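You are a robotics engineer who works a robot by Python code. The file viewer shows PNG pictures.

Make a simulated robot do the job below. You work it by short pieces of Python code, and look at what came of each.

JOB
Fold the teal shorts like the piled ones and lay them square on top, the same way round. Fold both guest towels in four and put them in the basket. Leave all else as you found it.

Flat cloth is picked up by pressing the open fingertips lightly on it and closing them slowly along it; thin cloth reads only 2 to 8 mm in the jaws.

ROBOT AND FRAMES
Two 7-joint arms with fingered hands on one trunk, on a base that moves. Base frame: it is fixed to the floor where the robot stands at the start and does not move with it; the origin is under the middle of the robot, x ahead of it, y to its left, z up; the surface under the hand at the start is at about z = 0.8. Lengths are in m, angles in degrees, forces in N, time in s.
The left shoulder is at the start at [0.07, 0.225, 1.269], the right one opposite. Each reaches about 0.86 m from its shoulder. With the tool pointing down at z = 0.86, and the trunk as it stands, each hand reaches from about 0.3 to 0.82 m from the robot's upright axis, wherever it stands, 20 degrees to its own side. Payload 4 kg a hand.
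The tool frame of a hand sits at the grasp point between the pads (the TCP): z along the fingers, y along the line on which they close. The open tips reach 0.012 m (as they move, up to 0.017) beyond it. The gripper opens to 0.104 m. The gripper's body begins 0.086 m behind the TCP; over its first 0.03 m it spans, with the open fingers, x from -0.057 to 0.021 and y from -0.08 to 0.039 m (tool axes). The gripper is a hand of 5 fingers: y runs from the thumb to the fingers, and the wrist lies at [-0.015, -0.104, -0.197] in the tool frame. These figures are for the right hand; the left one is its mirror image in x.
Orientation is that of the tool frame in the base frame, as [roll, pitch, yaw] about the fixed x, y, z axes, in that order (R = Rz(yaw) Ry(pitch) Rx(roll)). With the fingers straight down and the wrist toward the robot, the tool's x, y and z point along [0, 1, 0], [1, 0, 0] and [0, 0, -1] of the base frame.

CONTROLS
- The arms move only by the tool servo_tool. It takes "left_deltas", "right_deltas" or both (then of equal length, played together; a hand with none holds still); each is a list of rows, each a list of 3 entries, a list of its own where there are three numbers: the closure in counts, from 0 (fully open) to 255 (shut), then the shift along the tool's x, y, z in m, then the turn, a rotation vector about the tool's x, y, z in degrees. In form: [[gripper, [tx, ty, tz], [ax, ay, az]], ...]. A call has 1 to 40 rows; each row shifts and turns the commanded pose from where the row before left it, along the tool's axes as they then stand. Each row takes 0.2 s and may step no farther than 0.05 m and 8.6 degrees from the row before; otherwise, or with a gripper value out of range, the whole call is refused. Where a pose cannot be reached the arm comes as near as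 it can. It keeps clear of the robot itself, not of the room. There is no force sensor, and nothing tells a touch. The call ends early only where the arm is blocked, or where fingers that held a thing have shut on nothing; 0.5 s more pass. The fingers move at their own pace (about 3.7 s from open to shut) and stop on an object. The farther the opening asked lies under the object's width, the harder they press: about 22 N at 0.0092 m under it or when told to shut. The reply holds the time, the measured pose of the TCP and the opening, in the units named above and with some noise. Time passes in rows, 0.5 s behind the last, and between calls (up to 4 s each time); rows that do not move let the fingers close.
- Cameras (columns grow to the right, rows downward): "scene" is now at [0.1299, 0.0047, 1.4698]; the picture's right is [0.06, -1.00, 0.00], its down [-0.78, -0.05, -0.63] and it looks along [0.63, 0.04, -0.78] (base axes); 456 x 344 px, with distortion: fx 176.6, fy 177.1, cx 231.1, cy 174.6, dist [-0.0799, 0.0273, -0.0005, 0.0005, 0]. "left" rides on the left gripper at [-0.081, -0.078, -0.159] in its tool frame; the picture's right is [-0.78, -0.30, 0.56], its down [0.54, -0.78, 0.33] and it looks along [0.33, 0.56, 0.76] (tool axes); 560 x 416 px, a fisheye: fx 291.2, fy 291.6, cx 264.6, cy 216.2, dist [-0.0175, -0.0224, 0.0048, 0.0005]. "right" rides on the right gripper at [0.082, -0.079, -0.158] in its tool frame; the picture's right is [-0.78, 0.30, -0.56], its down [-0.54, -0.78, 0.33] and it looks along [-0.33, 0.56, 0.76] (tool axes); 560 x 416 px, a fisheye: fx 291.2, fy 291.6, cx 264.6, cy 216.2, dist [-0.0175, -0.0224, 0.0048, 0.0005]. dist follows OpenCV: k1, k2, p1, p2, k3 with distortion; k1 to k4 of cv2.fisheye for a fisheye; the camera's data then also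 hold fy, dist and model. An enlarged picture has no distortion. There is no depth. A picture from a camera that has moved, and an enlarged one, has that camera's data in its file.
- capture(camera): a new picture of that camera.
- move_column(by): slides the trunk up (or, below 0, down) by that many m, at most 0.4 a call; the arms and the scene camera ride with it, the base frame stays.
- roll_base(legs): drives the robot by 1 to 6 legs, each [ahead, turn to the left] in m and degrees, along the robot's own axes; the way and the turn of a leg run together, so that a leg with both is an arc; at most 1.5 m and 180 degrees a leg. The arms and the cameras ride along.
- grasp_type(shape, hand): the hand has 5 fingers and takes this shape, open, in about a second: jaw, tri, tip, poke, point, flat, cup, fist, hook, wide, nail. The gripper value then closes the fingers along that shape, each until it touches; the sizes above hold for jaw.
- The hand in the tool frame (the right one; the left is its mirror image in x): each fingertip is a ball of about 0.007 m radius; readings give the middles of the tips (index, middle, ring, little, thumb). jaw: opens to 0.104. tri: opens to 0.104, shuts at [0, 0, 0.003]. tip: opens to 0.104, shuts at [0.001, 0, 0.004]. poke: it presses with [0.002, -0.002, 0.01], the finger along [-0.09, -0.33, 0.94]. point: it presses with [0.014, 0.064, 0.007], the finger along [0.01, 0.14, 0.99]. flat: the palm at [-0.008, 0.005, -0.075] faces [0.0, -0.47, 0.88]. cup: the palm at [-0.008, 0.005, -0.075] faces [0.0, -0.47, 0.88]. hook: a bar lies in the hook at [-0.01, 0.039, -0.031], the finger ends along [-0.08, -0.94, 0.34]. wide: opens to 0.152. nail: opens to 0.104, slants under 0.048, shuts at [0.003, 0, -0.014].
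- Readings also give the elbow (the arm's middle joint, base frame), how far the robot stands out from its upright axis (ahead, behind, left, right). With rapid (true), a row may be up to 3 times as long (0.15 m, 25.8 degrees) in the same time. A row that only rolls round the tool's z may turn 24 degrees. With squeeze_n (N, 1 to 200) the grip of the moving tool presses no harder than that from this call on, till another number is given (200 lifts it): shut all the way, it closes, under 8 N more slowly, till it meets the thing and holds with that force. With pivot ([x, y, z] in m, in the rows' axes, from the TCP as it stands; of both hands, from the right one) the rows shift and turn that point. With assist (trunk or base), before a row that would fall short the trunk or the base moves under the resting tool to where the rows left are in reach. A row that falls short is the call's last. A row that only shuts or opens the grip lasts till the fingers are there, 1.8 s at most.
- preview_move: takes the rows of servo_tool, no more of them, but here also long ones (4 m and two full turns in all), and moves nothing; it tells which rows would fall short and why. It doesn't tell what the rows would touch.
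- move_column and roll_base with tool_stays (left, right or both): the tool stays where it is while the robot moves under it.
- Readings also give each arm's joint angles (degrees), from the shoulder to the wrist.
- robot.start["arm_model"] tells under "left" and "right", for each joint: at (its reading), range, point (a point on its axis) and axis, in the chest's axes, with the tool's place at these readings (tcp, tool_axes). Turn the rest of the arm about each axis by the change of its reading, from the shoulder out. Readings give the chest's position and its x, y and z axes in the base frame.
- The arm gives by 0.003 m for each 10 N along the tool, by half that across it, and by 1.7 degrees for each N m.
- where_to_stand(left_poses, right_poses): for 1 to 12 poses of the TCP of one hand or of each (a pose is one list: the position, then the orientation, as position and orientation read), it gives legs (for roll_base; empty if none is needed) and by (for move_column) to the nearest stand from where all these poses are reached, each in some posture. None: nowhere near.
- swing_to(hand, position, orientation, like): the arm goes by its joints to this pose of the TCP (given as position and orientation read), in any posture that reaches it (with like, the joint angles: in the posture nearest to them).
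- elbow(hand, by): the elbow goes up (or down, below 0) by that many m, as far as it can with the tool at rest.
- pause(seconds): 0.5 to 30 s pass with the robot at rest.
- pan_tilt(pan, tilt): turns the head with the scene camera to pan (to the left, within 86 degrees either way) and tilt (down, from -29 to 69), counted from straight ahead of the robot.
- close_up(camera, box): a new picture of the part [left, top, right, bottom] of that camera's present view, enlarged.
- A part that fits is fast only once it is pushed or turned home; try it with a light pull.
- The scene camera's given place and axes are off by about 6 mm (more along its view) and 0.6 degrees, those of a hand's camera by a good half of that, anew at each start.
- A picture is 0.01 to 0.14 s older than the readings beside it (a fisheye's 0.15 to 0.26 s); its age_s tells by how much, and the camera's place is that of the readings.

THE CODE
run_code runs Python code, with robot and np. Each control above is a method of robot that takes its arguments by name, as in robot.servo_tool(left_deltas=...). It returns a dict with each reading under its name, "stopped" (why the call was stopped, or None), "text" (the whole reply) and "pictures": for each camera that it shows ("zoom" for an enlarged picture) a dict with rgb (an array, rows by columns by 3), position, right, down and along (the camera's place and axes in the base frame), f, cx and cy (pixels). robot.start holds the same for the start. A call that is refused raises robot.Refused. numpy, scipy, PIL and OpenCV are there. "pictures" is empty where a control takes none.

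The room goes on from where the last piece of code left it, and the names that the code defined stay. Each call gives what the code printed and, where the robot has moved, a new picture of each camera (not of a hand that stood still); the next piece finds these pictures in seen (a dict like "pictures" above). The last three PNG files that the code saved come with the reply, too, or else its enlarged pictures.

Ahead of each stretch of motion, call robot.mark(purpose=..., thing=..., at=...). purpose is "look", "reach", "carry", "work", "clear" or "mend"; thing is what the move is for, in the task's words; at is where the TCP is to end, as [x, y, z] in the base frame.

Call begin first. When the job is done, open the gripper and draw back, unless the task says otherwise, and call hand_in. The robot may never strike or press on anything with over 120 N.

Request:
begin()

```text
The code runs in /workdir/runs/start0.
time_s: 0.0
left_position: [0.5048, 0.1785, 0.9814]
left_orientation: [179.9, 0.1, 90.0]
left_grip_width: 0.1036
left_shape: jaw
left_fingertips: [[-0.0054, 0.0592, 0.0029], [0.0108, 0.0589, 0.0043], [0.0279, 0.0603, 0.0008], [0.0425, 0.0572, -0.019], [-0.0005, -0.0582, 0.0024]]
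left_joint angles: [18.7, 11.8, -13.8, 122.5, 6.7, -101.6, 18.3]
left_elbow: [0.192, 0.288, 0.968]
right_position: [0.4882, -0.1432, 1.3274]
right_orientation: [-179.9, 0.1, 90.2]
right_grip_width: 0.1037
right_shape: jaw
right_fingertips: [[0.0054, 0.0585, 0.0038], [-0.0107, 0.0579, 0.003], [-0.0275, 0.0594, 0.0002], [-0.0433, 0.0571, -0.0187], [0.0006, -0.059, 0.0015]]
right_joint angles: [124.7, 42.0, -84.2, 107.6, -90.3, 94.5, -114.8]
right_elbow: [0.281, -0.431, 1.417]
trunk travel left (down, up): [-0.764, 0.176]
robot x, y, heading: [-0.0031, -0.001, -0.4]
stands out: [0.58, 0.27, 0.35, 0.5]
chest position: [0.0002, -0.0, 1.2685]
chest axes: [[1.0, 0.0, -0.0002], [0.0, 1.0, 0.0], [0.0002, 0.0, 1.0]]
head pan, tilt: [3.4, 51.0]
at 0 s; pictures: scene, right, left
```

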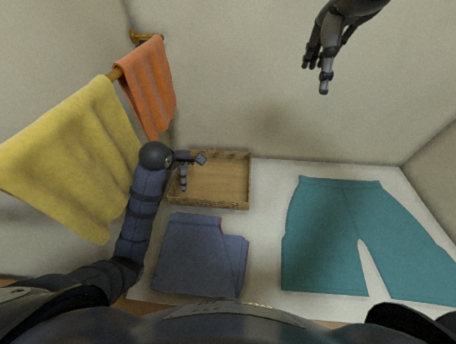

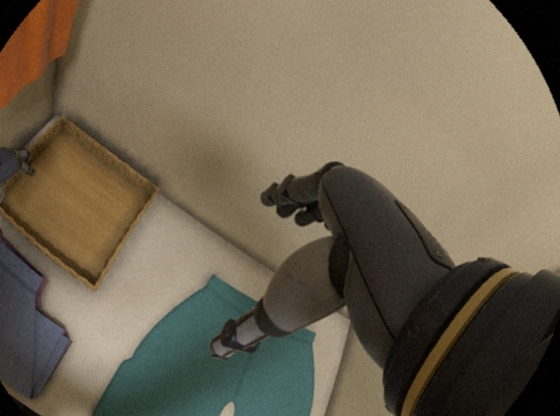

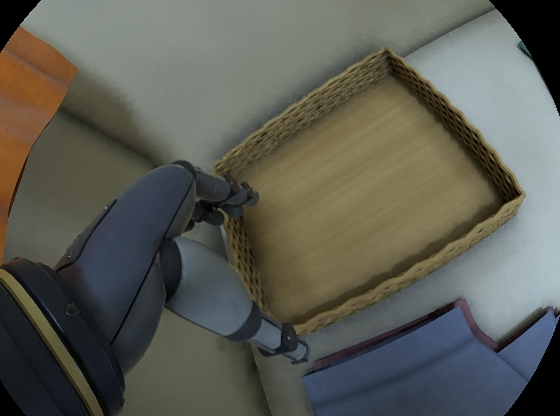

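```python
import json, cv2
from PIL import Image
print(robot.start.keys())
for k,v in robot.start['pictures'].items():
    print(k,{a:(b if a!='rgb' else b.shape) for a,b in v.items()})
print(json.dumps(robot.start['arm_model'],default=lambda x:np.array(x).tolist()))
r=robot.capture(camera='scene')
print(r['text'])
Image.fromarray(r['pictures']['scene']['rgb']).resize((1368,1032),Image.LANCZOS).save('scene_big.png')
```

```text
dict_keys(['stopped', 'text', 'time_s', 'left_position', 'left_orientation', 'left_grip_width', 'left_shape', 'left_fingertips', 'left_joint angles', 'left_elbow', 'right_position', 'right_orientation', 'right_grip_width', 'right_shape', 'right_fingertips', 'right_joint angles', 'right_elbow', 'trunk travel left (down, up)', 'robot x, y, heading', 'stands out', 'chest position', 'chest axes', 'head pan, tilt', 'pictures', 'arm_model'])
scene {'position': array([0.1299, 0.0047, 1.4698]), 'right': array([ 0.0593, -0.9982,  0.    ]), 'down': array([-0.7755, -0.046 , -0.6297]), 'along': array([ 0.6286,  0.0374, -0.7768]), 'f': 176.6, 'cx': 231.1, 'cy': 174.6, 'fy': 177.1, 'dist': array([-0.0799,  0.0273, -0.0005,  0.0005,  0.    ]), 'model': 'radial', 'age_s': 0.016, 'rgb': (344, 456, 3)}
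right {'position': array([ 0.4083, -0.0609,  1.4847]), 'right': array([ 0.2996, -0.774 ,  0.5579]), 'down': array([-0.7746, -0.5386, -0.3314]), 'along': array([ 0.5569, -0.3329, -0.761 ]), 'f': 291.2, 'cx': 264.6, 'cy': 216.2, 'fy': 291.6, 'dist': array([-0.0175, -0.0224,  0.0048,  0.0005]), 'model': 'fisheye', 'age_s': 0.207, 'rgb': (416, 560, 3)}
left {'position': array([0.425 , 0.0959, 1.1397]), 'right': array([-0.2948, -0.7769, -0.5564]), 'down': array([-0.7764,  0.5342, -0.3346]), 'along': array([ 0.5572,  0.3333, -0.7606]), 'f': 291.2, 'cx': 264.6, 'cy': 216.2, 'fy': 291.6, 'dist': array([-0.0175, -0.0224,  0.0048,  0.0005]), 'model': 'fisheye', 'age_s': 0.185, 'rgb': (416, 560, 3)}
{"left": {"at": [18.68, 11.83, -13.81, 122.48, 6.71, -101.59, 18.32], "range": [[-66.0, 170.0], [-23.0, 147.0], [-147.0, 147.0], [2.0, 144.0], [-164.0, 164.0], [-115.0, 115.0], [-172.0, 172.0]], "point": [[0.0698, 0.155, 0.0001], [0.0698, 0.225, 0.0001], [0.1008, 0.2453, -0.0917], [0.192, 0.288, -0.3006], [0.2689, 0.2585, -0.2418], [0.3998, 0.1937, -0.0898], [0.4329, 0.1937, -0.1336]], "axis": [[0.0, -1.0, 0.0], [0.9472, 0.0, 0.3205], [-0.3137, -0.205, 0.9271], [-0.1623, -0.9505, -0.2651], [-0.6207, 0.3072, -0.7214], [-0.2508, -0.9495, -0.1885], [-0.603, 0.0009, 0.7978]], "slides": [false, false, false, false, false, false, false], "tcp": [0.5045, 0.1785, -0.2868], "tool_axes": [[0.0, 1.0, -0.0011], [1.0, 0.0, 0.0014], [0.0014, -0.0011, -1.0]]}, "right": {"at": [124.67, 42.03, -84.23, 107.57, -90.28, 94.49, -114.78], "range": [[-66.0, 170.0], [-23.0, 147.0], [-147.0, 147.0], [2.0, 144.0], [-164.0, 164.0], [-115.0, 115.0], [-172.0, 172.0]], "point": [[0.0698, -0.155, 0.0001], [0.0698, -0.225, 0.0001], [0.1303, -0.2912, 0.0419], [0.2812, -0.4311, 0.1488], [0.3239, -0.3495, 0.1907], [0.3836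, -0.1583, 0.2565], [0.4167, -0.1582, 0.2126]], "axis": [[0.0, -1.0, 0.0], [0.569, 0.0, -0.8223], [0.6109, -0.6695, 0.4227], [-0.6214, -0.0746, 0.7799], [0.2833, 0.9067, 0.3125], [-0.7274, 0.4155, -0.5461], [0.6009, 0.0014, -0.7993]], "slides": [false, false, false, false, false, false, false], "tcp": [0.4878, -0.1431, 0.0591], "tool_axes": [[-0.004, 1.0, -0.0012], [1.0, 0.004, -0.0011], [-0.0011, -0.0012, -1.0]]}}
taken
at 0 s; pictures: scene_big.png
```

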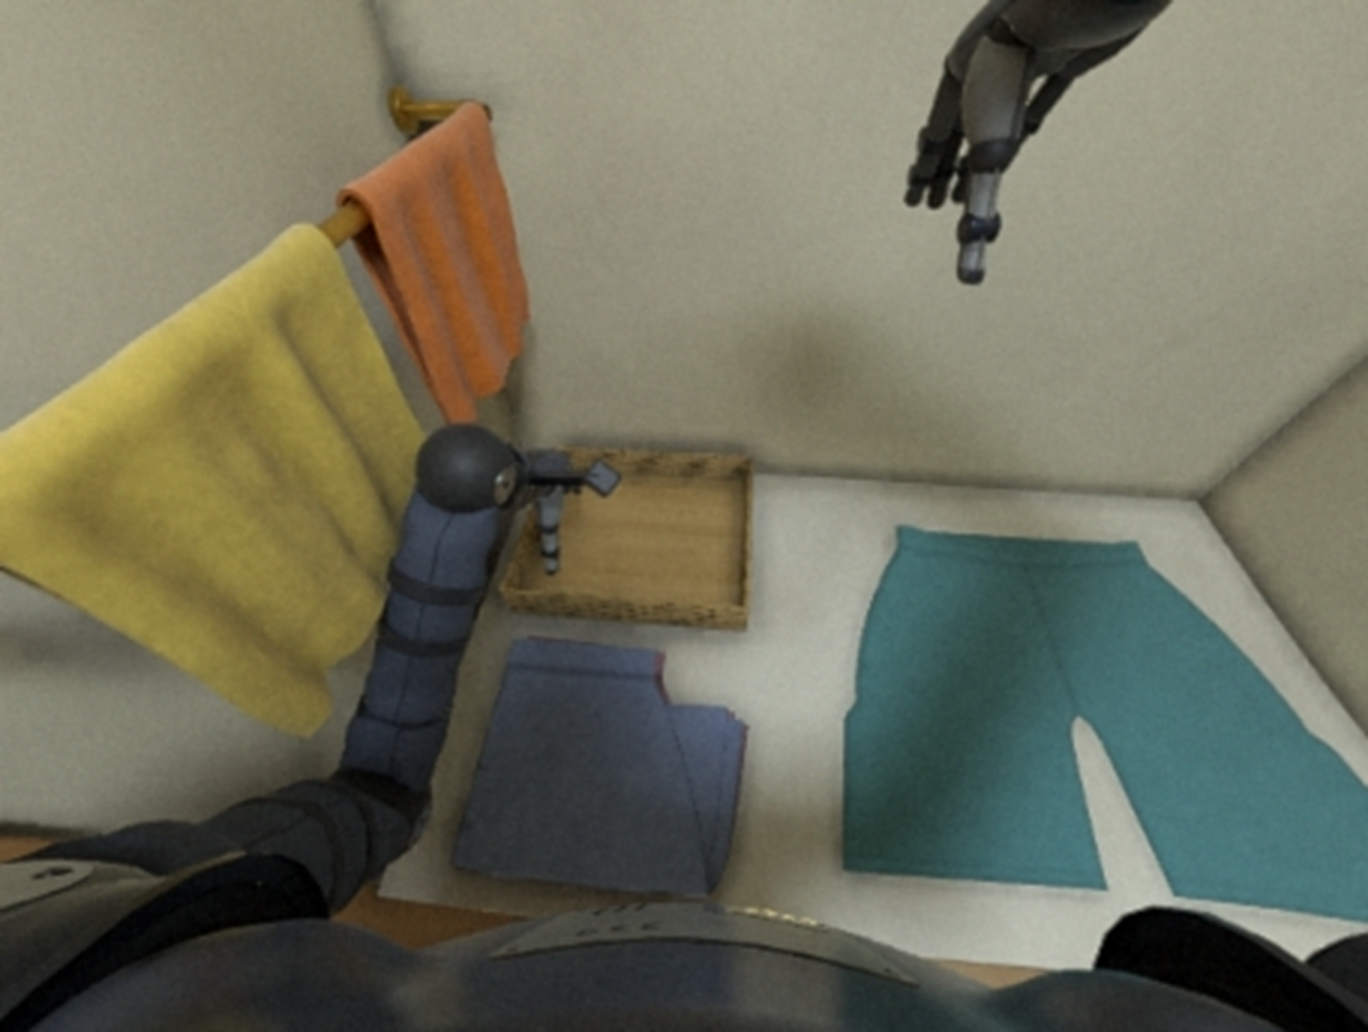

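```python
def zoom(cam,box,name):
    r=robot.close_up(camera=cam,box=box)
    p=r['pictures']['zoom']
    Image.fromarray(p['rgb']).save(name)
    return p
z1=zoom('scene',[140,195,265,310],'z1.png')
print({a:(b if a!='rgb' else b.shape) for a,b in z1.items()})
z2=zoom('left',[290,280,560,416],'z2.png')
z3=zoom('right',[0,230,140,416],'z3.png')
```

```text
{'position': array([0.1299, 0.0047, 1.4698]), 'right': array([ 0.0593, -0.9982,  0.    ]), 'down': array([-0.7755, -0.046 , -0.6297]), 'along': array([ 0.6286,  0.0374, -0.7768]), 'f': 501.1, 'cx': 314.4, 'cy': -58.1, 'age_s': 0.016, 'rgb': (347, 456, 3)}
at 0 s; pictures: z1.png, z2.png, z3.png
```

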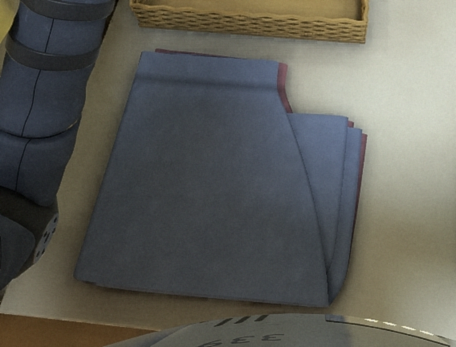

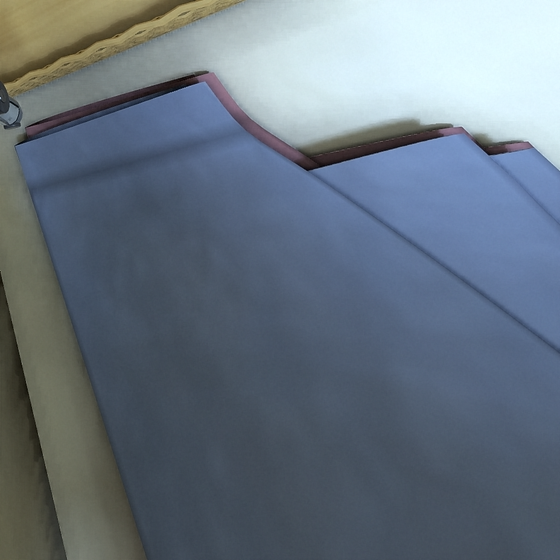

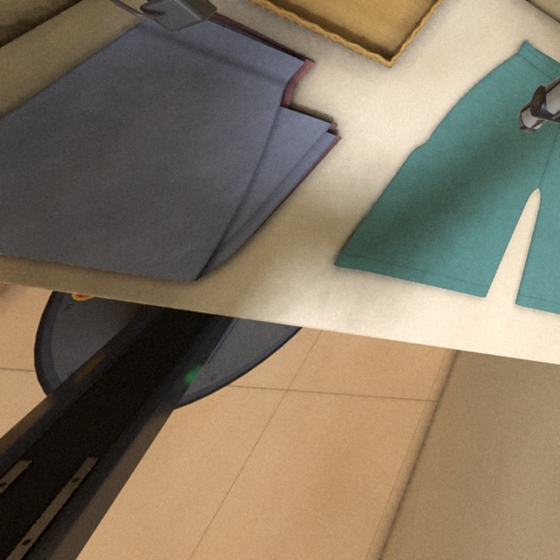

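```python
from scipy.spatial.transform import Rotation as Rot
def camR(p): return np.array([p['right'],p['down'],p['along']],float)  # rows: base->cam
def project(p,P):
    P=np.atleast_2d(np.array(P,float))
    c=(P-np.array(p['position']))@camR(p).T
    fx=p['f']; fy=p.get('fy',fx)
    m=p.get('model',None)
    if m=='fisheye':
        r=np.hypot(c[:,0],c[:,1]); th=np.arctan2(r,c[:,2]); k=p['dist']
        td=th*(1+k[0]*th**2+k[1]*th**4+k[2]*th**6+k[3]*th**8)
        s=td/np.maximum(r,1e-9); x=c[:,0]*s; y=c[:,1]*s
        bad=th>1.5
    else:
        z=np.where(c[:,2]>1e-6,c[:,2],1e-6)
        x=c[:,0]/z; y=c[:,1]/z; bad=c[:,2]<=1e-6
        if m=='radial':
            k1,k2,p1,p2,k3=p['dist']; r2=x*x+y*y
            bad=bad|(r2>6)
            rad=1+k1*r2+k2*r2**2+k3*r2**3
            x,y=x*rad+2*p1*x*y+p2*(r2+2*x*x), y*rad+p1*(r2+2*y*y)+2*p2*x*y
    uv=np.stack([fx*x+p['cx'],fy*y+p['cy']],1); uv[bad]=-1e4
    return uv
def ray(p,u,v):
    fx=p['f']; fy=p.get('fy',fx); m=p.get('model',None)
    x=(u-p['cx'])/fx; y=(v-p['cy'])/fy
    if m=='fisheye':
        td=np.hypot(x,y); th=td; k=p['dist']
        for _ in range(30): th=td/(1+k[0]*th**2+k[1]*th**4+k[2]*th**6+k[3]*th**8)
        d=np.array([np.sin(th)*x/max(td,1e-9),np.sin(th)*y/max(td,1e-9),np.cos(th)])
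    else:
        if m=='radial':
            k1,k2,p1,p2,k3=p['dist']; x0,y0=x,y
            for _ in range(50):
                r2=x*x+y*y; rad=1+k1*r2+k2*r2**2+k3*r2**3
                x=(x0-(2*p1*x*y+p2*(r2+2*x*x)))/rad; y=(y0-(p1*(r2+2*y*y)+2*p2*x*y))/rad
        d=np.array([x,y,1.]); d/=np.linalg.norm(d)
    return camR(p).T@d
def onplane(p,u,v,z=0.8,axis=2):
    d=ray(p,u,v); o=np.array(p['position']); t=(z-o[axis])/d[axis]; return o+t*d
def tri(obs):
    A=np.zeros((3,3)); b=np.zeros(3)
    for p,u,v in obs:
        d=ray(p,u,v); M=np.eye(3)-np.outer(d,d); A+=M; b+=M@np.array(p['position'])
    X=np.linalg.solve(A,b)
    res=[np.linalg.norm(np.cross(ray(p,u,v),X-np.array(p['position']))) for p,u,v in obs]
    return X,np.round(res,4)
def ortho(p,xr,yr,z=0.8,res=0.001,grid=0.05):
    xs=np.arange(xr[1],xr[0],-res); ys=np.arange(yr[1],yr[0],-res)
    X,Y=np.meshgrid(xs,ys,indexing='ij')
    uv=project(p,np.stack([X.ravel(),Y.ravel(),np.full(X.size,z)],1)).astype(np.float32)
    im=cv2.remap(p['rgb'],uv[:,0].reshape(X.shape),uv[:,1].reshape(X.shape),cv2.INTER_CUBIC)
    im=np.ascontiguousarray(im)
    if grid:
        ov=im.copy()
        for x in np.arange(np.ceil(xr[0]/grid)*grid,xr[1],grid):
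            i=int(round((xr[1]-x)/res)); cv2.line(ov,(0,i),(im.shape[1],i),(255,255,255),1)
        for y in np.arange(np.ceil(yr[0]/grid)*grid,yr[1],grid):
            j=int(round((yr[1]-y)/res)); cv2.line(ov,(j,0),(j,im.shape[0]),(255,255,255),1)
        im=cv2.addWeighted(im,0.8,ov,0.2,0)
        for x in np.arange(np.ceil(xr[0]/grid)*grid,xr[1],grid):
            i=int(round((xr[1]-x)/res)); cv2.putText(im,'%.2f'%x,(0,i),0,0.4,(255,255,0),1)
        for y in np.arange(np.ceil(yr[0]/grid)*grid,yr[1],grid):
            j=int(round((yr[1]-y)/res)); cv2.putText(im,'%.2f'%y,(j-15,12),0,0.35,(255,255,0),1)
    return im
def save(im,name): Image.fromarray(im).save(name)
S0=robot.start['pictures']
save(ortho(S0['scene'],(0.05,0.85),(-0.85,0.45)),'o1.png')
save(ortho(S0['right'],(0.05,0.85),(-0.85,0.45)),'o2.png')
save(ortho(S0['left'],(0.05,0.85),(-0.85,0.45)),'o3.png')
```

```text
at 0 s; pictures: o1.png, o2.png, o3.png
```

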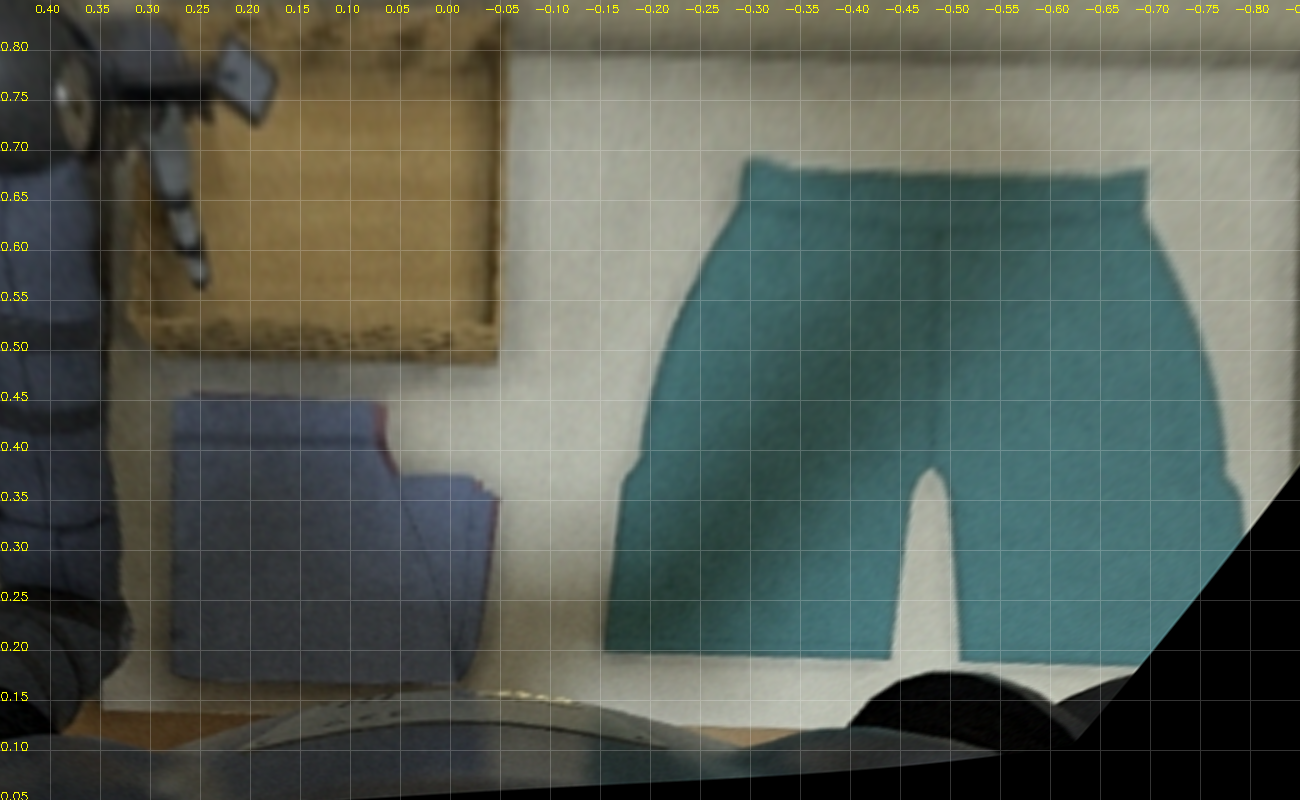

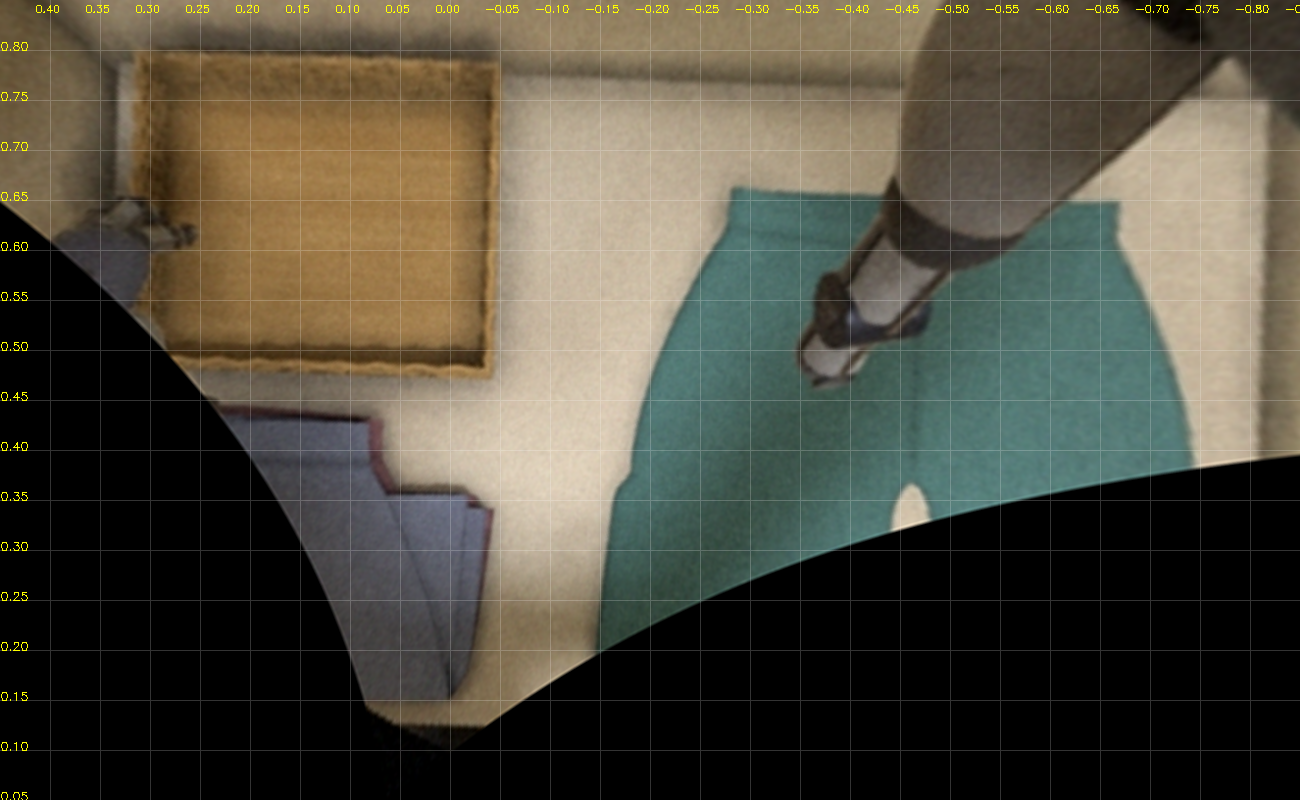

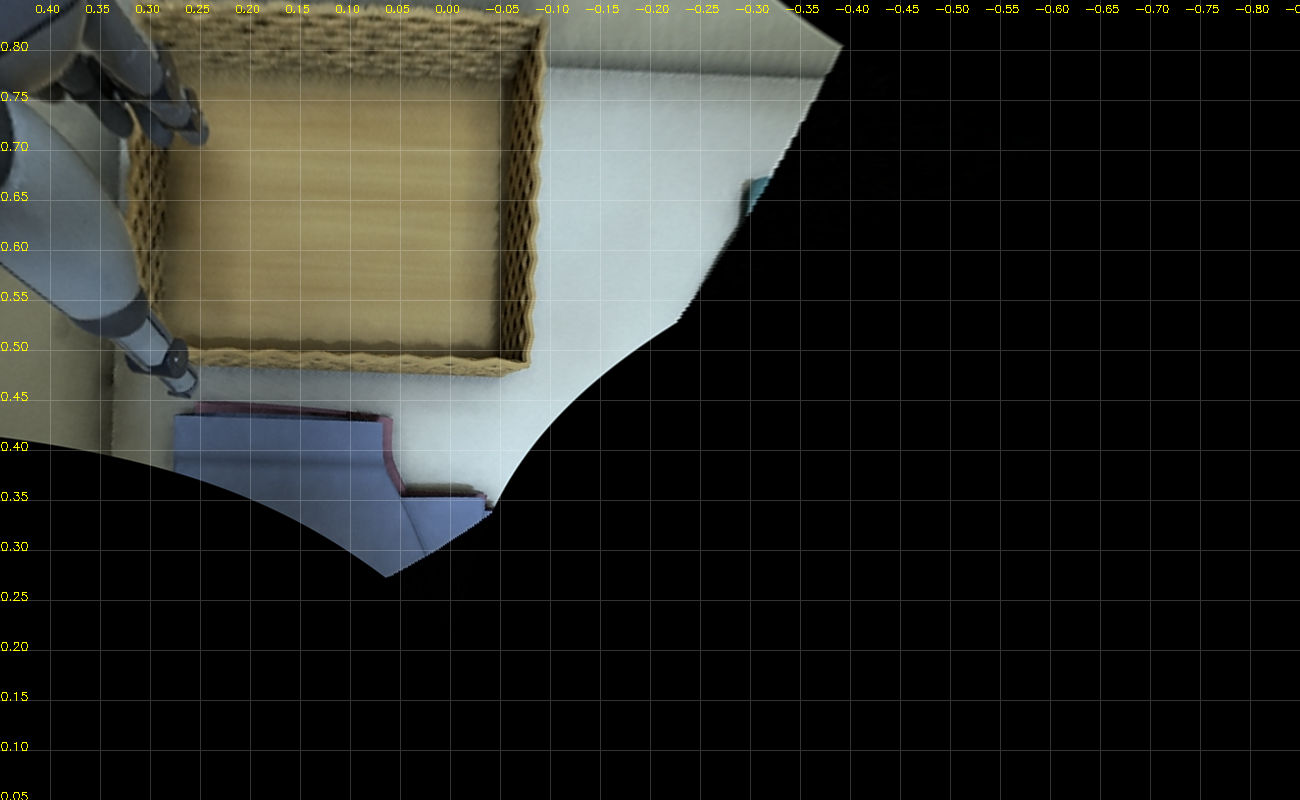

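```python
robot.mark(purpose='look',thing='guest towels on the rail',at=[0.505,0.178,0.981])
r=robot.pan_tilt(pan=55,tilt=35)
print(r['text'])
PL=robot.capture(camera='scene')['pictures']['scene']
Image.fromarray(PL['rgb']).resize((1368,1032),Image.LANCZOS).save('scene_left.png')
print({a:b for a,b in PL.items() if a!='rgb'})
```

```text
time_s: 1.6
left_position: [0.5048, 0.1785, 0.9814]
left_orientation: [179.9, 0.1, 90.0]
left_grip_width: 0.1036
left_shape: jaw
left_fingertips: [[-0.0054, 0.0592, 0.0029], [0.0108, 0.0589, 0.0043], [0.0279, 0.0603, 0.0008], [0.0425, 0.0572, -0.019], [-0.0005, -0.0582, 0.0024]]
left_joint angles: [18.7, 11.8, -13.8, 122.5, 6.7, -101.6, 18.3]
left_elbow: [0.192, 0.288, 0.968]
right_position: [0.4882, -0.1432, 1.3274]
right_orientation: [-179.9, 0.1, 90.2]
right_grip_width: 0.1037
right_shape: jaw
right_fingertips: [[0.0054, 0.0585, 0.0038], [-0.0107, 0.0579, 0.003], [-0.0275, 0.0594, 0.0002], [-0.0433, 0.0571, -0.0187], [0.0006, -0.059, 0.0015]]
right_joint angles: [124.7, 42.0, -84.2, 107.6, -90.3, 94.5, -114.8]
right_elbow: [0.281, -0.431, 1.417]
trunk travel left (down, up): [-0.764, 0.176]
robot x, y, heading: [-0.0031, -0.001, -0.4]
stands out: [0.58, 0.27, 0.35, 0.5]
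chest position: [0.0002, -0.0, 1.2685]
chest axes: [[1.0, 0.0, -0.0002], [0.0, 1.0, 0.0], [0.0002, 0.0, 1.0]]
head pan, tilt: [54.9, 35.1]
{'position': array([0.1036, 0.0759, 1.4938]), 'right': array([ 8.184e-01, -5.746e-01, -1.000e-04]), 'down': array([-0.3305, -0.4705, -0.8182]), 'along': array([ 0.4701,  0.6697, -0.5749]), 'f': 176.6, 'cx': 231.1, 'cy': 174.6, 'fy': 177.1, 'dist': array([-0.0799,  0.0273, -0.0005,  0.0005,  0.    ]), 'model': 'radial', 'age_s': 0.045}
at 2 s; pictures: scene, scene_left.png
```

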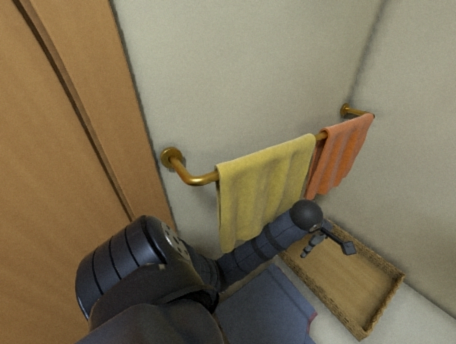

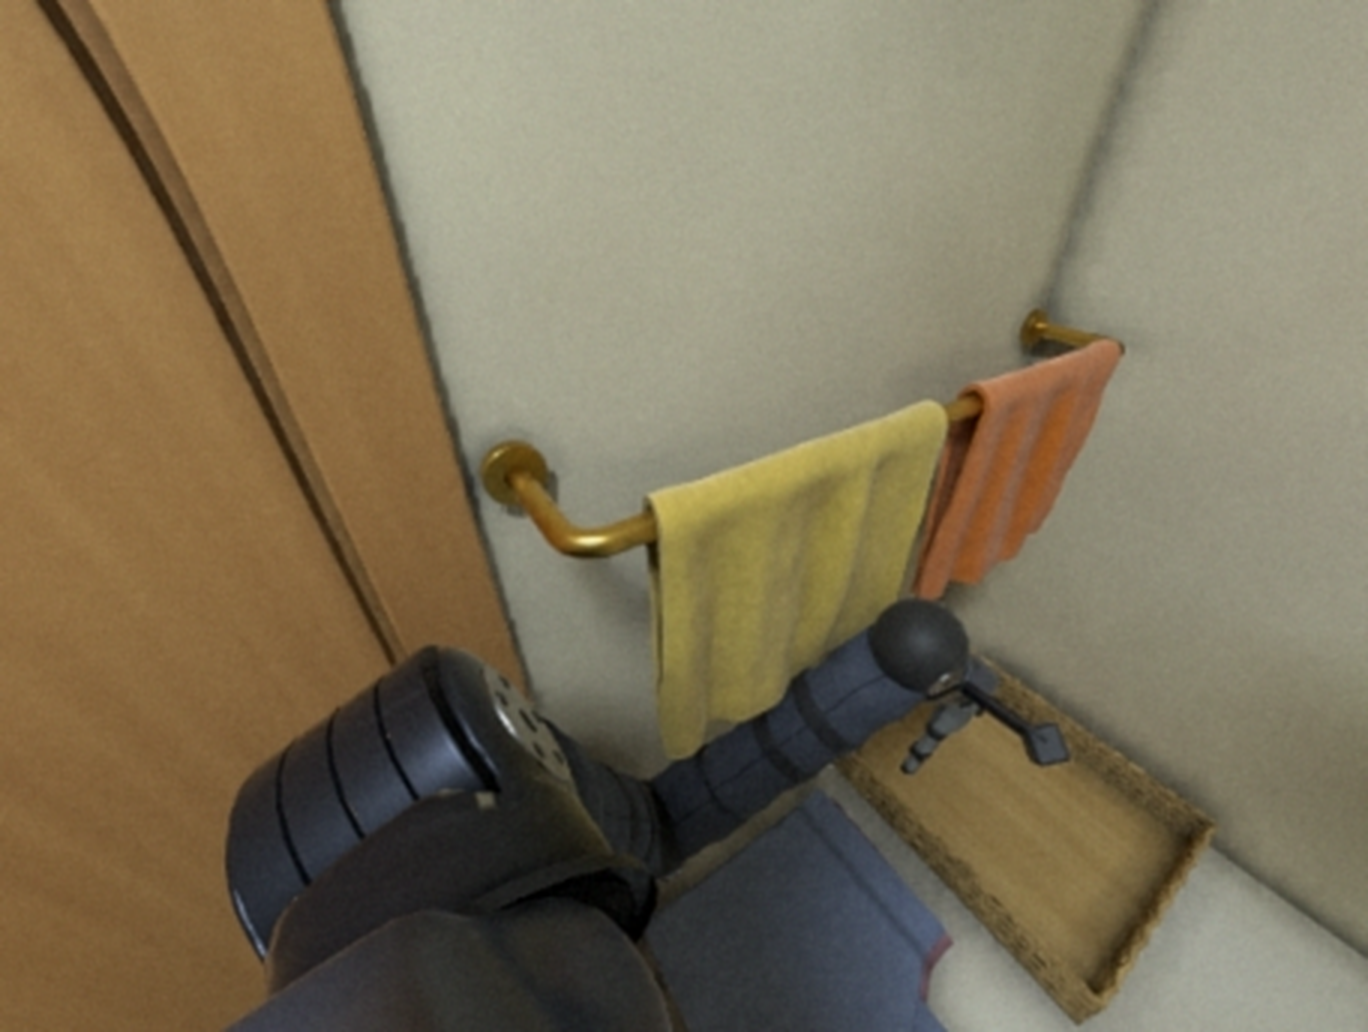

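```python
ZL1=zoom('scene',[195,120,335,265],'z1.png')
ZL2=zoom('scene',[290,95,390,210],'z2.png')
robot.mark(purpose='look',thing='teal shorts',at=[0.488,-0.143,1.327])
r=robot.pan_tilt(pan=-50,tilt=50)
PR=robot.capture(camera='scene')['pictures']['scene']
Image.fromarray(PR['rgb']).resize((1368,1032),Image.LANCZOS).save('scene_right.png')
print({a:b for a,b in PR.items() if a!='rgb'})
```

```text
{'position': array([ 0.1021, -0.062 ,  1.4711]), 'right': array([-7.665e-01, -6.422e-01,  1.000e-04]), 'down': array([-0.4923,  0.5875, -0.6422]), 'along': array([ 0.4124, -0.4923, -0.7666]), 'f': 176.6, 'cx': 231.1, 'cy': 174.6, 'fy': 177.1, 'dist': array([-0.0799,  0.0273, -0.0005,  0.0005,  0.    ]), 'model': 'radial', 'age_s': 0.025}
at 4 s; pictures: scene, z1.png, z2.png, scene_right.png
```

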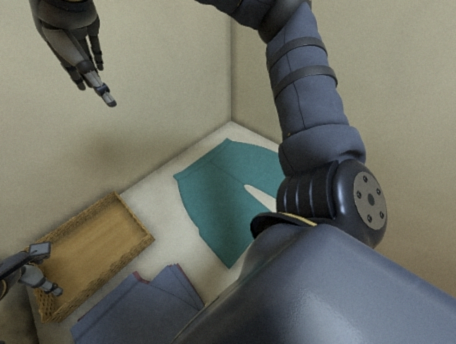

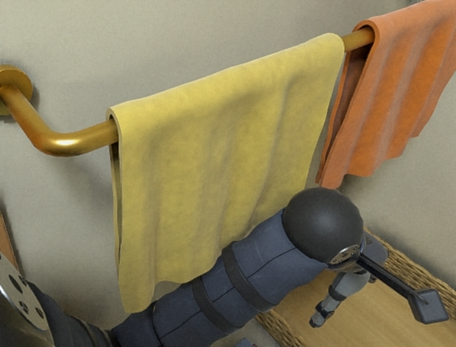

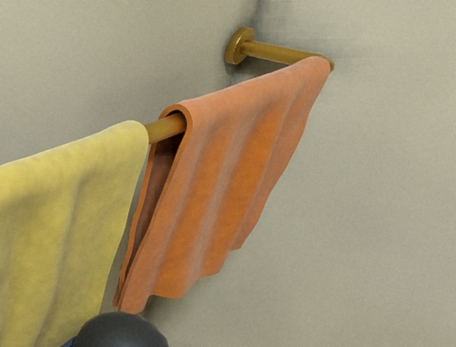

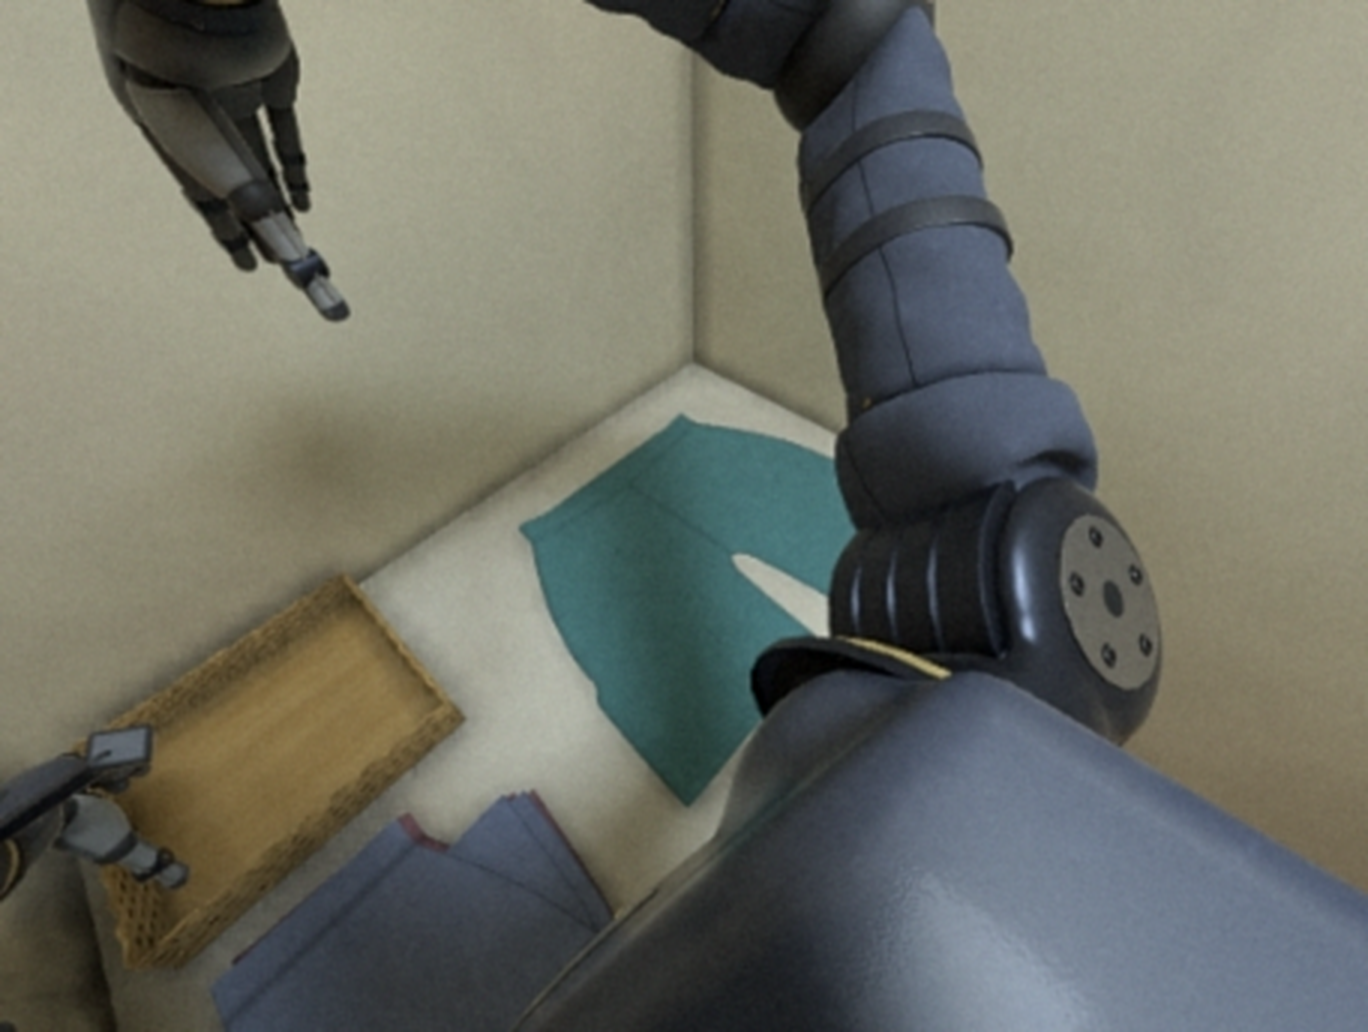

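```python
def b3(U,V): return ((U+0.5)/3-0.5,(V+0.5)/3-0.5)
sc=S0['scene']
for n,a,b in [('far flange',(400,110),(1033,330)),('yel top far',(305,225),(930,402)),('or top near',(342,195),(968,388)),('or top far',(480,103),(1110,342)),('yel low near',(310,735),(675,757)),('basket nr top',(746,612),(1103,1005)),('basket fr top',(753,456),(1215,828))]:
    print(n,tri([(sc,*b3(*a)),(PL,*b3(*b))]))
R0=S0['right'];L0=S0['left']
for n,obs in [('waist L',[(sc,*b3(898,525)),(R0,213,274),(PR,*b3(519,527))]),
              ('waist R',[(sc,*b3(1138,543)),(R0,315,330),(PR,*b3(682,414))]),
              ('crotch',[(sc,*b3(1079,716)),(R0,231,402),(PR,*b3(733,556))]),
              ('corner',[(sc,*b3(1200,501)),(R0,350,322),(PR,*b3(694,364))]),
              ('basket fr',[(sc,*b3(753,456)),(R0,159,189),(L0,386,47),(PR,*b3(342,574))]),
              ('basket nr',[(R0,94,288),(L0,525,197),(PR,*b3(465,717))]),
              ('pile waist R',[(sc,*b3(665,652)),(R0,47,279),(L0,465,297),(PR,*b3(409,814))]),
              ]:
    print(n,tri(obs))
```

```text
far flange (array([0.79432107, 0.36033844, 1.33218701]), array([0.0016, 0.0016]))
yel top far (array([0.49605716, 0.29846338, 1.32950142]), array([0.0009, 0.0009]))
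or top near (array([0.54256426, 0.29349824, 1.3331928 ]), array([0.0013, 0.0013]))
or top far (array([0.86254431, 0.29738138, 1.32371581]), array([0.0015, 0.0015]))
yel low near (array([0.21919291, 0.26739612, 1.12002136]), array([0.0012, 0.0012]))
basket nr top (array([ 0.46900395, -0.03863999,  0.88491446]), array([0.0028, 0.0028]))
basket fr top (array([ 0.75921365, -0.05116168,  0.87179984]), array([0.0032, 0.0032]))
waist L (array([ 0.64616914, -0.27647813,  0.8468002 ]), array([0.0047, 0.0082, 0.0096]))
waist R (array([ 0.64982062, -0.66418736,  0.82334319]), array([0.0071, 0.0157, 0.0109]))
crotch (array([ 0.36532778, -0.45388854,  0.83249257]), array([0.0051, 0.0112, 0.0088]))
corner (array([ 0.72096385, -0.78603447,  0.84784997]), array([0.0091, 0.0129, 0.009 ]))
basket fr (array([ 0.74519478, -0.05354755,  0.87707736]), array([0.0084, 0.0033, 0.0044, 0.0047]))
basket nr (array([ 0.47063934, -0.04932386,  0.83829526]), array([0.0121, 0.0081, 0.0102]))
pile waist R (array([0.43107946, 0.06065639, 0.82198029]), array([0.0046, 0.0064, 0.0013, 0.008 ]))
at 4 s; pictures: none, as the robot has not moved
```

```python
ZR1=zoom('right',[170,255,260,345],'z1.png')
ZR2=zoom('left',[500,20,560,80],'z2.png')
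ZR3=zoom('scene',[160,125,290,275],'z3.png')
for (U,V) in [(0,825),(100,832)]:
    print('floor/wall',onplane(sc,*b3(U,V),z=0))
r=robot.preview_move(right_deltas=[[0,[0,0,0.2],[0,0,0]],[0,[-0.1,0,0.2],[0,0,0]]])
print(r)
```

```text
floor/wall [0.24222301 1.76873401 0.        ]
floor/wall [ 2.32990998e-01  1.51772060e+00 -2.22044605e-16]
{'stopped': None, 'text': 'every row is in reach\nright fingertips at the last pose, as now bent (base frame): [[0.546, -0.237, 0.925], [0.547, -0.254, 0.924], [0.547, -0.271, 0.928], [0.545, -0.286, 0.947], [0.429, -0.244, 0.926]]', 'every row is in reach': '', 'right fingertips at the last pose, as now bent (base frame)': [[0.546, -0.237, 0.925], [0.547, -0.254, 0.924], [0.547, -0.271, 0.928], [0.545, -0.286, 0.947], [0.429, -0.244, 0.926]], 'pictures': {}}
at 4 s; pictures: scene, z1.png, z2.png, z3.png
```

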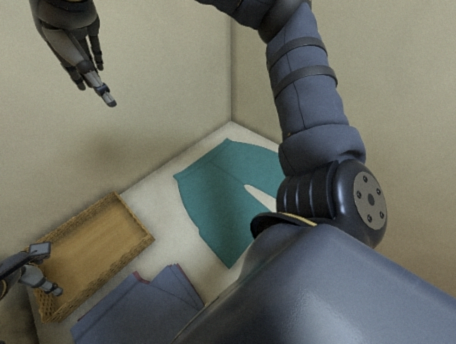

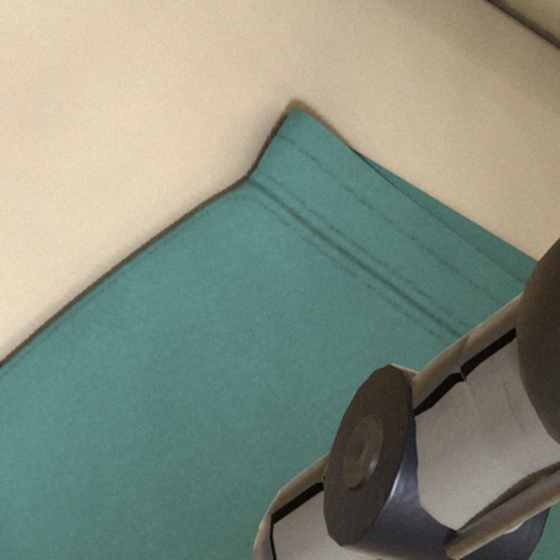

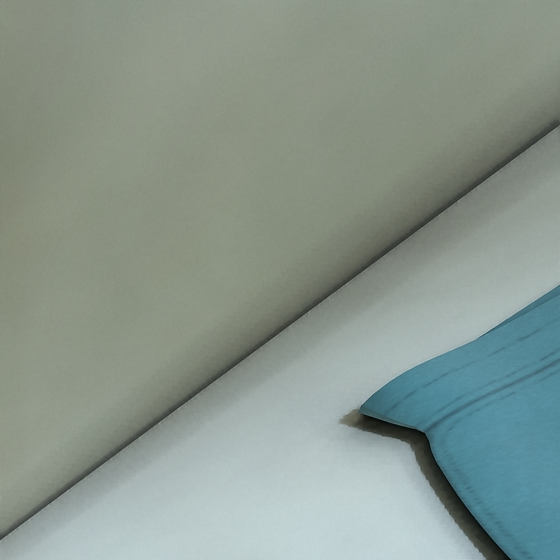

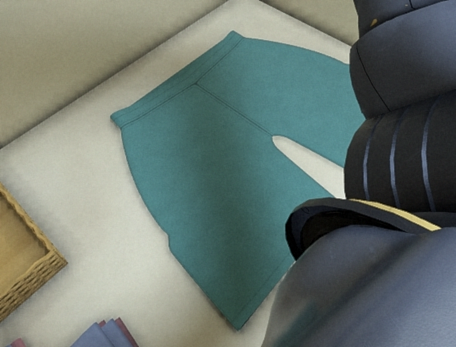

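```python
robot.mark(purpose='look',thing='room behind the robot, before backing up',at=[0.488,-0.143,1.327])
r=robot.pan_tilt(pan=-86,tilt=40)
PRR=robot.capture(camera='scene')['pictures']['scene']
Image.fromarray(PRR['rgb']).resize((912,688),Image.LANCZOS).save('a.png')
r=robot.pan_tilt(pan=86,tilt=35)
PLL=robot.capture(camera='scene')['pictures']['scene']
Image.fromarray(PLL['rgb']).resize((912,688),Image.LANCZOS).save('b.png')
```

```text
at 8 s; pictures: scene, a.png, b.png
```

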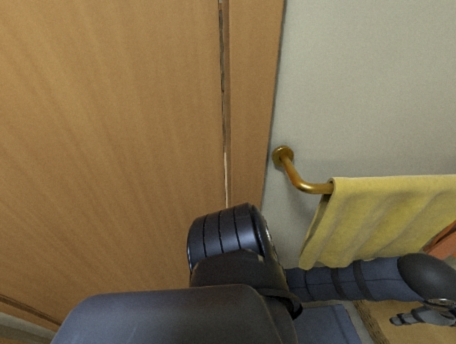

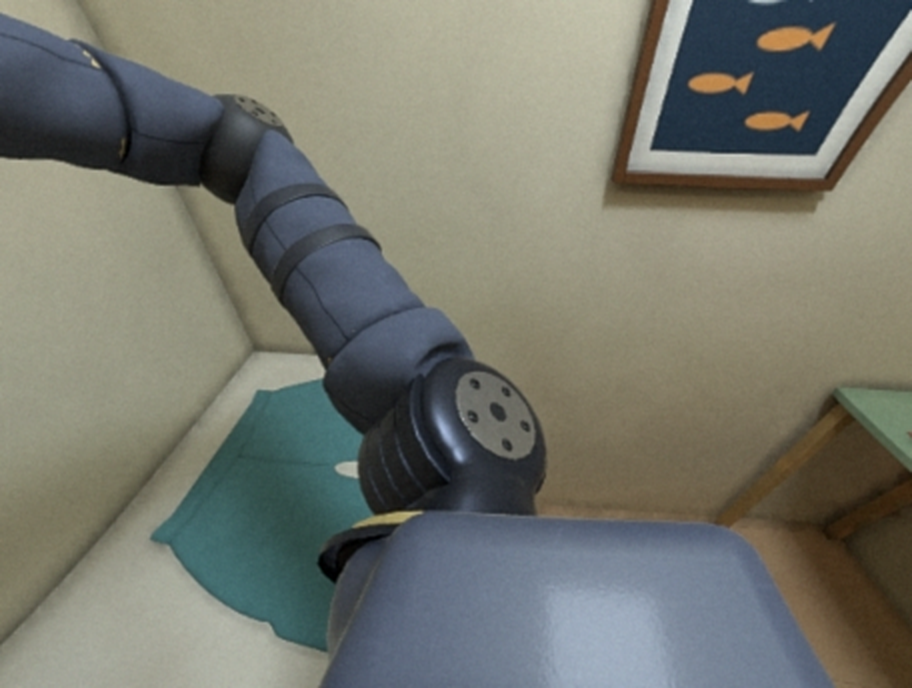

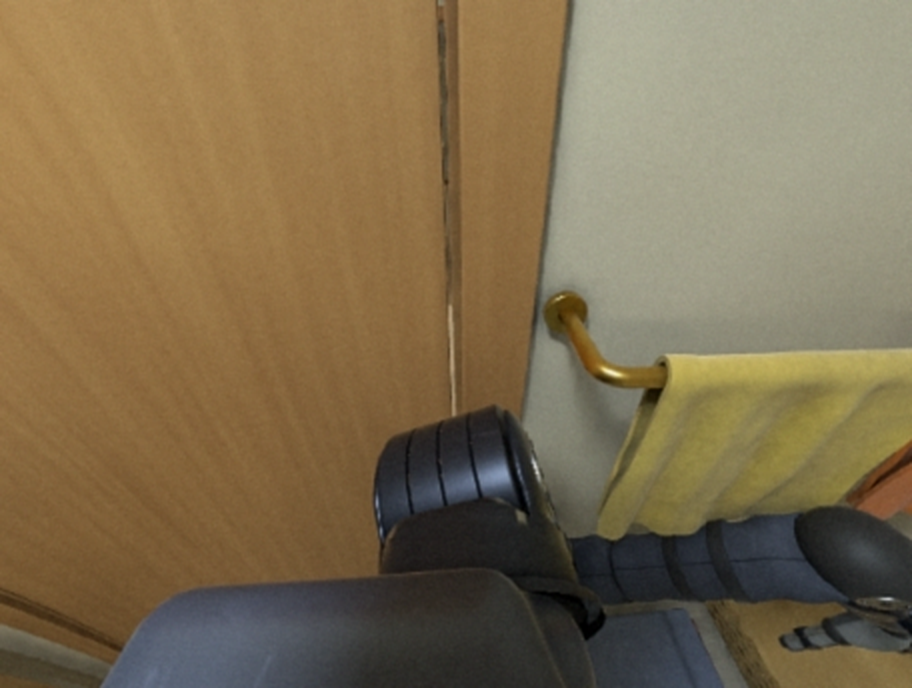

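```python
def b2(U,V): return ((U+0.5)/2-0.5,(V+0.5)/2-0.5)
print('table leg feet',onplane(PRR,*b2(715,535),z=0),onplane(PRR,*b2(832,535),z=0))
print('table top corner on wall y=-0.8',onplane(PRR,*b2(835,390),z=-0.8,axis=1))
print('floor/right wall',onplane(PRR,*b2(560,505),z=0),onplane(PRR,*b2(700,514),z=0))
print('picture',onplane(PRR,*b2(615,183),z=-0.8,axis=1),onplane(PRR,*b2(830,190),z=-0.8,axis=1))
print('near flange',tri([(PL,*b3(513,475)),(PLL,*b2(566,313))]))
print('yel top near',tri([(PL,*b3(650,495)),(PLL,*b2(666,357))]))
print('yel low near',tri([(PL,*b3(675,757)),(PLL,*b2(605,538)),(sc,*b3(310,735))]))
for U,V in [(372,0),(398,80)]: print('room corner',onplane(sc,*b3(U,V),z=0.775,axis=0))
for U,V in [(1155,0),(1055,290)]: print('room corner PL',onplane(PL,*b3(U,V),z=0.775,axis=0))
print('door far', onplane(PLL,*b2(0,600),z=0.35,axis=1))
AM=robot.start['arm_model']
def rotax(a,t):
    a=np.array(a,float); a=a/np.linalg.norm(a); return Rot.from_rotvec(a*t).as_matrix()
def fk(hand,q,full=False):
    m=AM[hand]; R=np.eye(3); t=np.zeros(3); pts=[]; axs=[]
    for i in range(7):
        p=np.array(m['point'][i]); pts.append(R@p+t); axs.append(R@np.array(m['axis'][i]))
        Ri=rotax(m['axis'][i],np.radians(q[i]-m['at'][i])); ti=p-Ri@p
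        t=R@ti+t; R=R@Ri
    P=R@np.array(m['tcp'])+t; Rt=R@np.array(m['tool_axes']).T
    return (P,Rt,np.array(pts),np.array(axs)) if full else (P,Rt)
print(fk('right',AM['left']['at']))
print(fk('left',[0,0,0,0,0,0,0],True))
```

```text
table leg feet [-0.94630368 -0.73751494  0.        ] [-1.43964759 -0.76586303  0.        ]
table top corner on wall y=-0.8 [-0.92969824 -0.8         0.80313663]
floor/right wall [-0.31375746 -0.83702403  0.        ] [-0.92050067 -0.82515778  0.        ]
picture [-0.17739637 -0.8         1.3105486 ] [-0.57467887 -0.8         1.31392814]
near flange (array([0.17623343, 0.37902512, 1.32983173]), array([0.0011, 0.0011]))
yel top near (array([0.22556081, 0.29192563, 1.34008818]), array([0.0001, 0.0001]))
yel low near (array([0.21729985, 0.26223432, 1.12816253]), array([0.0014, 0.0008, 0.0017]))
room corner [0.775      0.34087508 1.41598457]
room corner [0.775      0.34213291 1.35935309]
room corner PL [0.775      0.34787645 1.61224229]
room corner PL [0.775      0.34272611 1.38348182]
door far [-0.63411801  0.35        0.88332486]
(array([ 0.50438147, -0.1784949 , -0.28690335]), array([[-1.28364360e-04,  1.00000768e+00,  1.35031866e-03],
       [ 1.00000799e+00,  1.28050404e-04,  1.21015440e-03],
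       [ 1.20559111e-03,  1.35528442e-03, -9.99999681e-01]]))
(array([ 0.03464687,  0.21002334, -0.86026469]), array([[-5.96344216e-05,  7.98770124e-01, -6.01638333e-01],
       [ 1.00000060e+00,  7.01836385e-05, -3.89570623e-06],
       [ 4.00398376e-05, -6.01637968e-01, -7.98770609e-01]]), array([[ 6.98000000e-02,  1.55000000e-01,  1.00000000e-04],
       [ 6.98000000e-02,  2.25000000e-01,  1.00000000e-04],
       [ 6.97655842e-02,  2.25004955e-01, -9.88966100e-02],
       [ 8.98311867e-02,  2.25014936e-01, -3.29931914e-01],
       [ 6.98948212e-02,  2.25044325e-01, -4.29148044e-01],
       [ 6.98711721e-02,  2.25003732e-01, -6.39950908e-01],
       [ 6.98665543e-02,  2.25050289e-01, -6.94851253e-01]]), array([[ 0.00000000e+00, -1.00000000e+00,  0.00000000e+00],
       [ 9.99954014e-01,  0.00000000e+00,  2.45319141e-04],
       [-2.46413976e-04,  3.20303538e-06,  9.99973519e-01],
       [ 5.32471400e-06, -1.00003477e+00, -4.99567344e-06],
       [-3.24346466e-04,  5.85225067e-06,  1.00002909e+00],
       [ 9.56672518e-06, -9.99991570e-01, -2.50839660e-05],
       [-2.71243444e-04, -1.76378957e-05,  1.00004729e+00]]))
at 8 s; pictures: none, as the robot has not moved
```

```python
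def Rtool(yaw,tilt_axis=None,tilt=0):
    R=Rot.from_euler('xyz',[180,0,yaw],degrees=True).as_matrix()
    if tilt_axis is not None: R=rotax(tilt_axis,np.radians(tilt))@R
    return R
def eul(R): return Rot.from_matrix(R).as_euler('xyz',degrees=True).tolist()
def Rof(e): return Rot.from_euler('xyz',e,degrees=True).as_matrix()
def pose(p,R): return [float(x) for x in p]+eul(R)
for yl,tl,yr in [(0,0,180),(20,15,165),(30,20,150),(90,0,90),(60,10,120)]:
    RL=Rtool(yl); RL=RL@rotax([0,1,0],np.radians(tl)); RR=Rtool(yr)
    print('zL',RL[:,2].round(2))
    for drag in (0.1,0.2):
        lp=[pose([0.62,-0.29,0.82],RL),pose([0.62,-0.29+drag,1.0],RL),pose([0.62,-0.65+drag,0.83],RL)]
        rp=[pose([0.215,-0.165,0.82],RR),pose([0.215,-0.165+drag,1.1],RR),pose([0.2,-0.78+drag,0.83],RR)]
        try:
            r=robot.where_to_stand(left_poses=lp,right_poses=rp); print(yl,tl,yr,drag,r['text'])
        except Exception as e: print(e)
```

```text
zL [ 0. -0. -1.]
0 0 180 0.1 legs: None
by: None
0 0 180 0.2 legs: None
by: None
zL [ 0.24  0.09 -0.97]
20 15 165 0.1 legs: None
by: None
20 15 165 0.2 legs: None
by: None
zL [ 0.3   0.17 -0.94]
30 20 150 0.1 legs: None
by: None
30 20 150 0.2 legs: None
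by: None
zL [ 0. -0. -1.]
90 0 90 0.1 legs: [[0.0, -90.0], [0.375, 0.0]]
by: 0.0
90 0 90 0.2 legs: [[0.0, -90.0], [0.375, 0.0]]
by: 0.1
zL [ 0.09  0.15 -0.98]
60 10 120 0.1 legs: None
by: None
60 10 120 0.2 legs: [[0.0, -90.0], [0.225, 0.0]]
by: 0.1
at 8 s; pictures: scene
```

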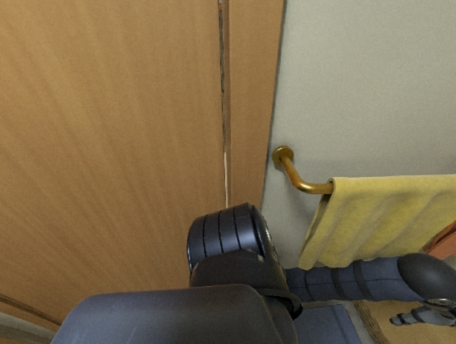

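```python
ST={}
def upd(r):
    for k,v in r.items():
        if k not in('pictures','text'): ST[k]=v
    return r
upd(robot.start)
def cur(hand): return np.array(ST[hand+'_position'],float),Rof(ST[hand+'_orientation'])
def rows_from(poses,start,grips):
    p0,R0=start; rows=[]
    for (p,R),g in zip(poses,grips):
        rows.append([int(round(g)),[float(x) for x in R0.T@(np.array(p)-p0)],[float(x) for x in Rot.from_matrix(R0.T@R).as_rotvec(degrees=True)]])
        p0,R0=np.array(p,float),R
    return rows
def prev(hand,poses):
    rows=rows_from(poses,cur(hand),[0]*len(poses))
    return robot.preview_move(**{hand+'_deltas':rows})['text']
for z in (0.82,0.70):
  for yaw in (90,0):
    for y in (0.0,0.2):
        ps=[([0.45,y,z],Rtool(yaw))]+[([x,y,z],Rtool(yaw)) for x in np.arange(0.40,0.09,-0.03)]
        t=prev('left',ps); print(z,yaw,y,t.split('left fingertips')[0][:700]); print()
```

```text
0.82 90 0.0 every row is in reach


0.82 90 0.2 every row is in reach


0.82 0 0.0 every row is in reach


0.82 0 0.2 every row is in reach


0.7 90 0.0 every row is in reach


0.7 90 0.2 every row is in reach


0.7 0 0.0 every row is in reach


0.7 0 0.2 every row is in reach
at 8 s; pictures: scene
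```

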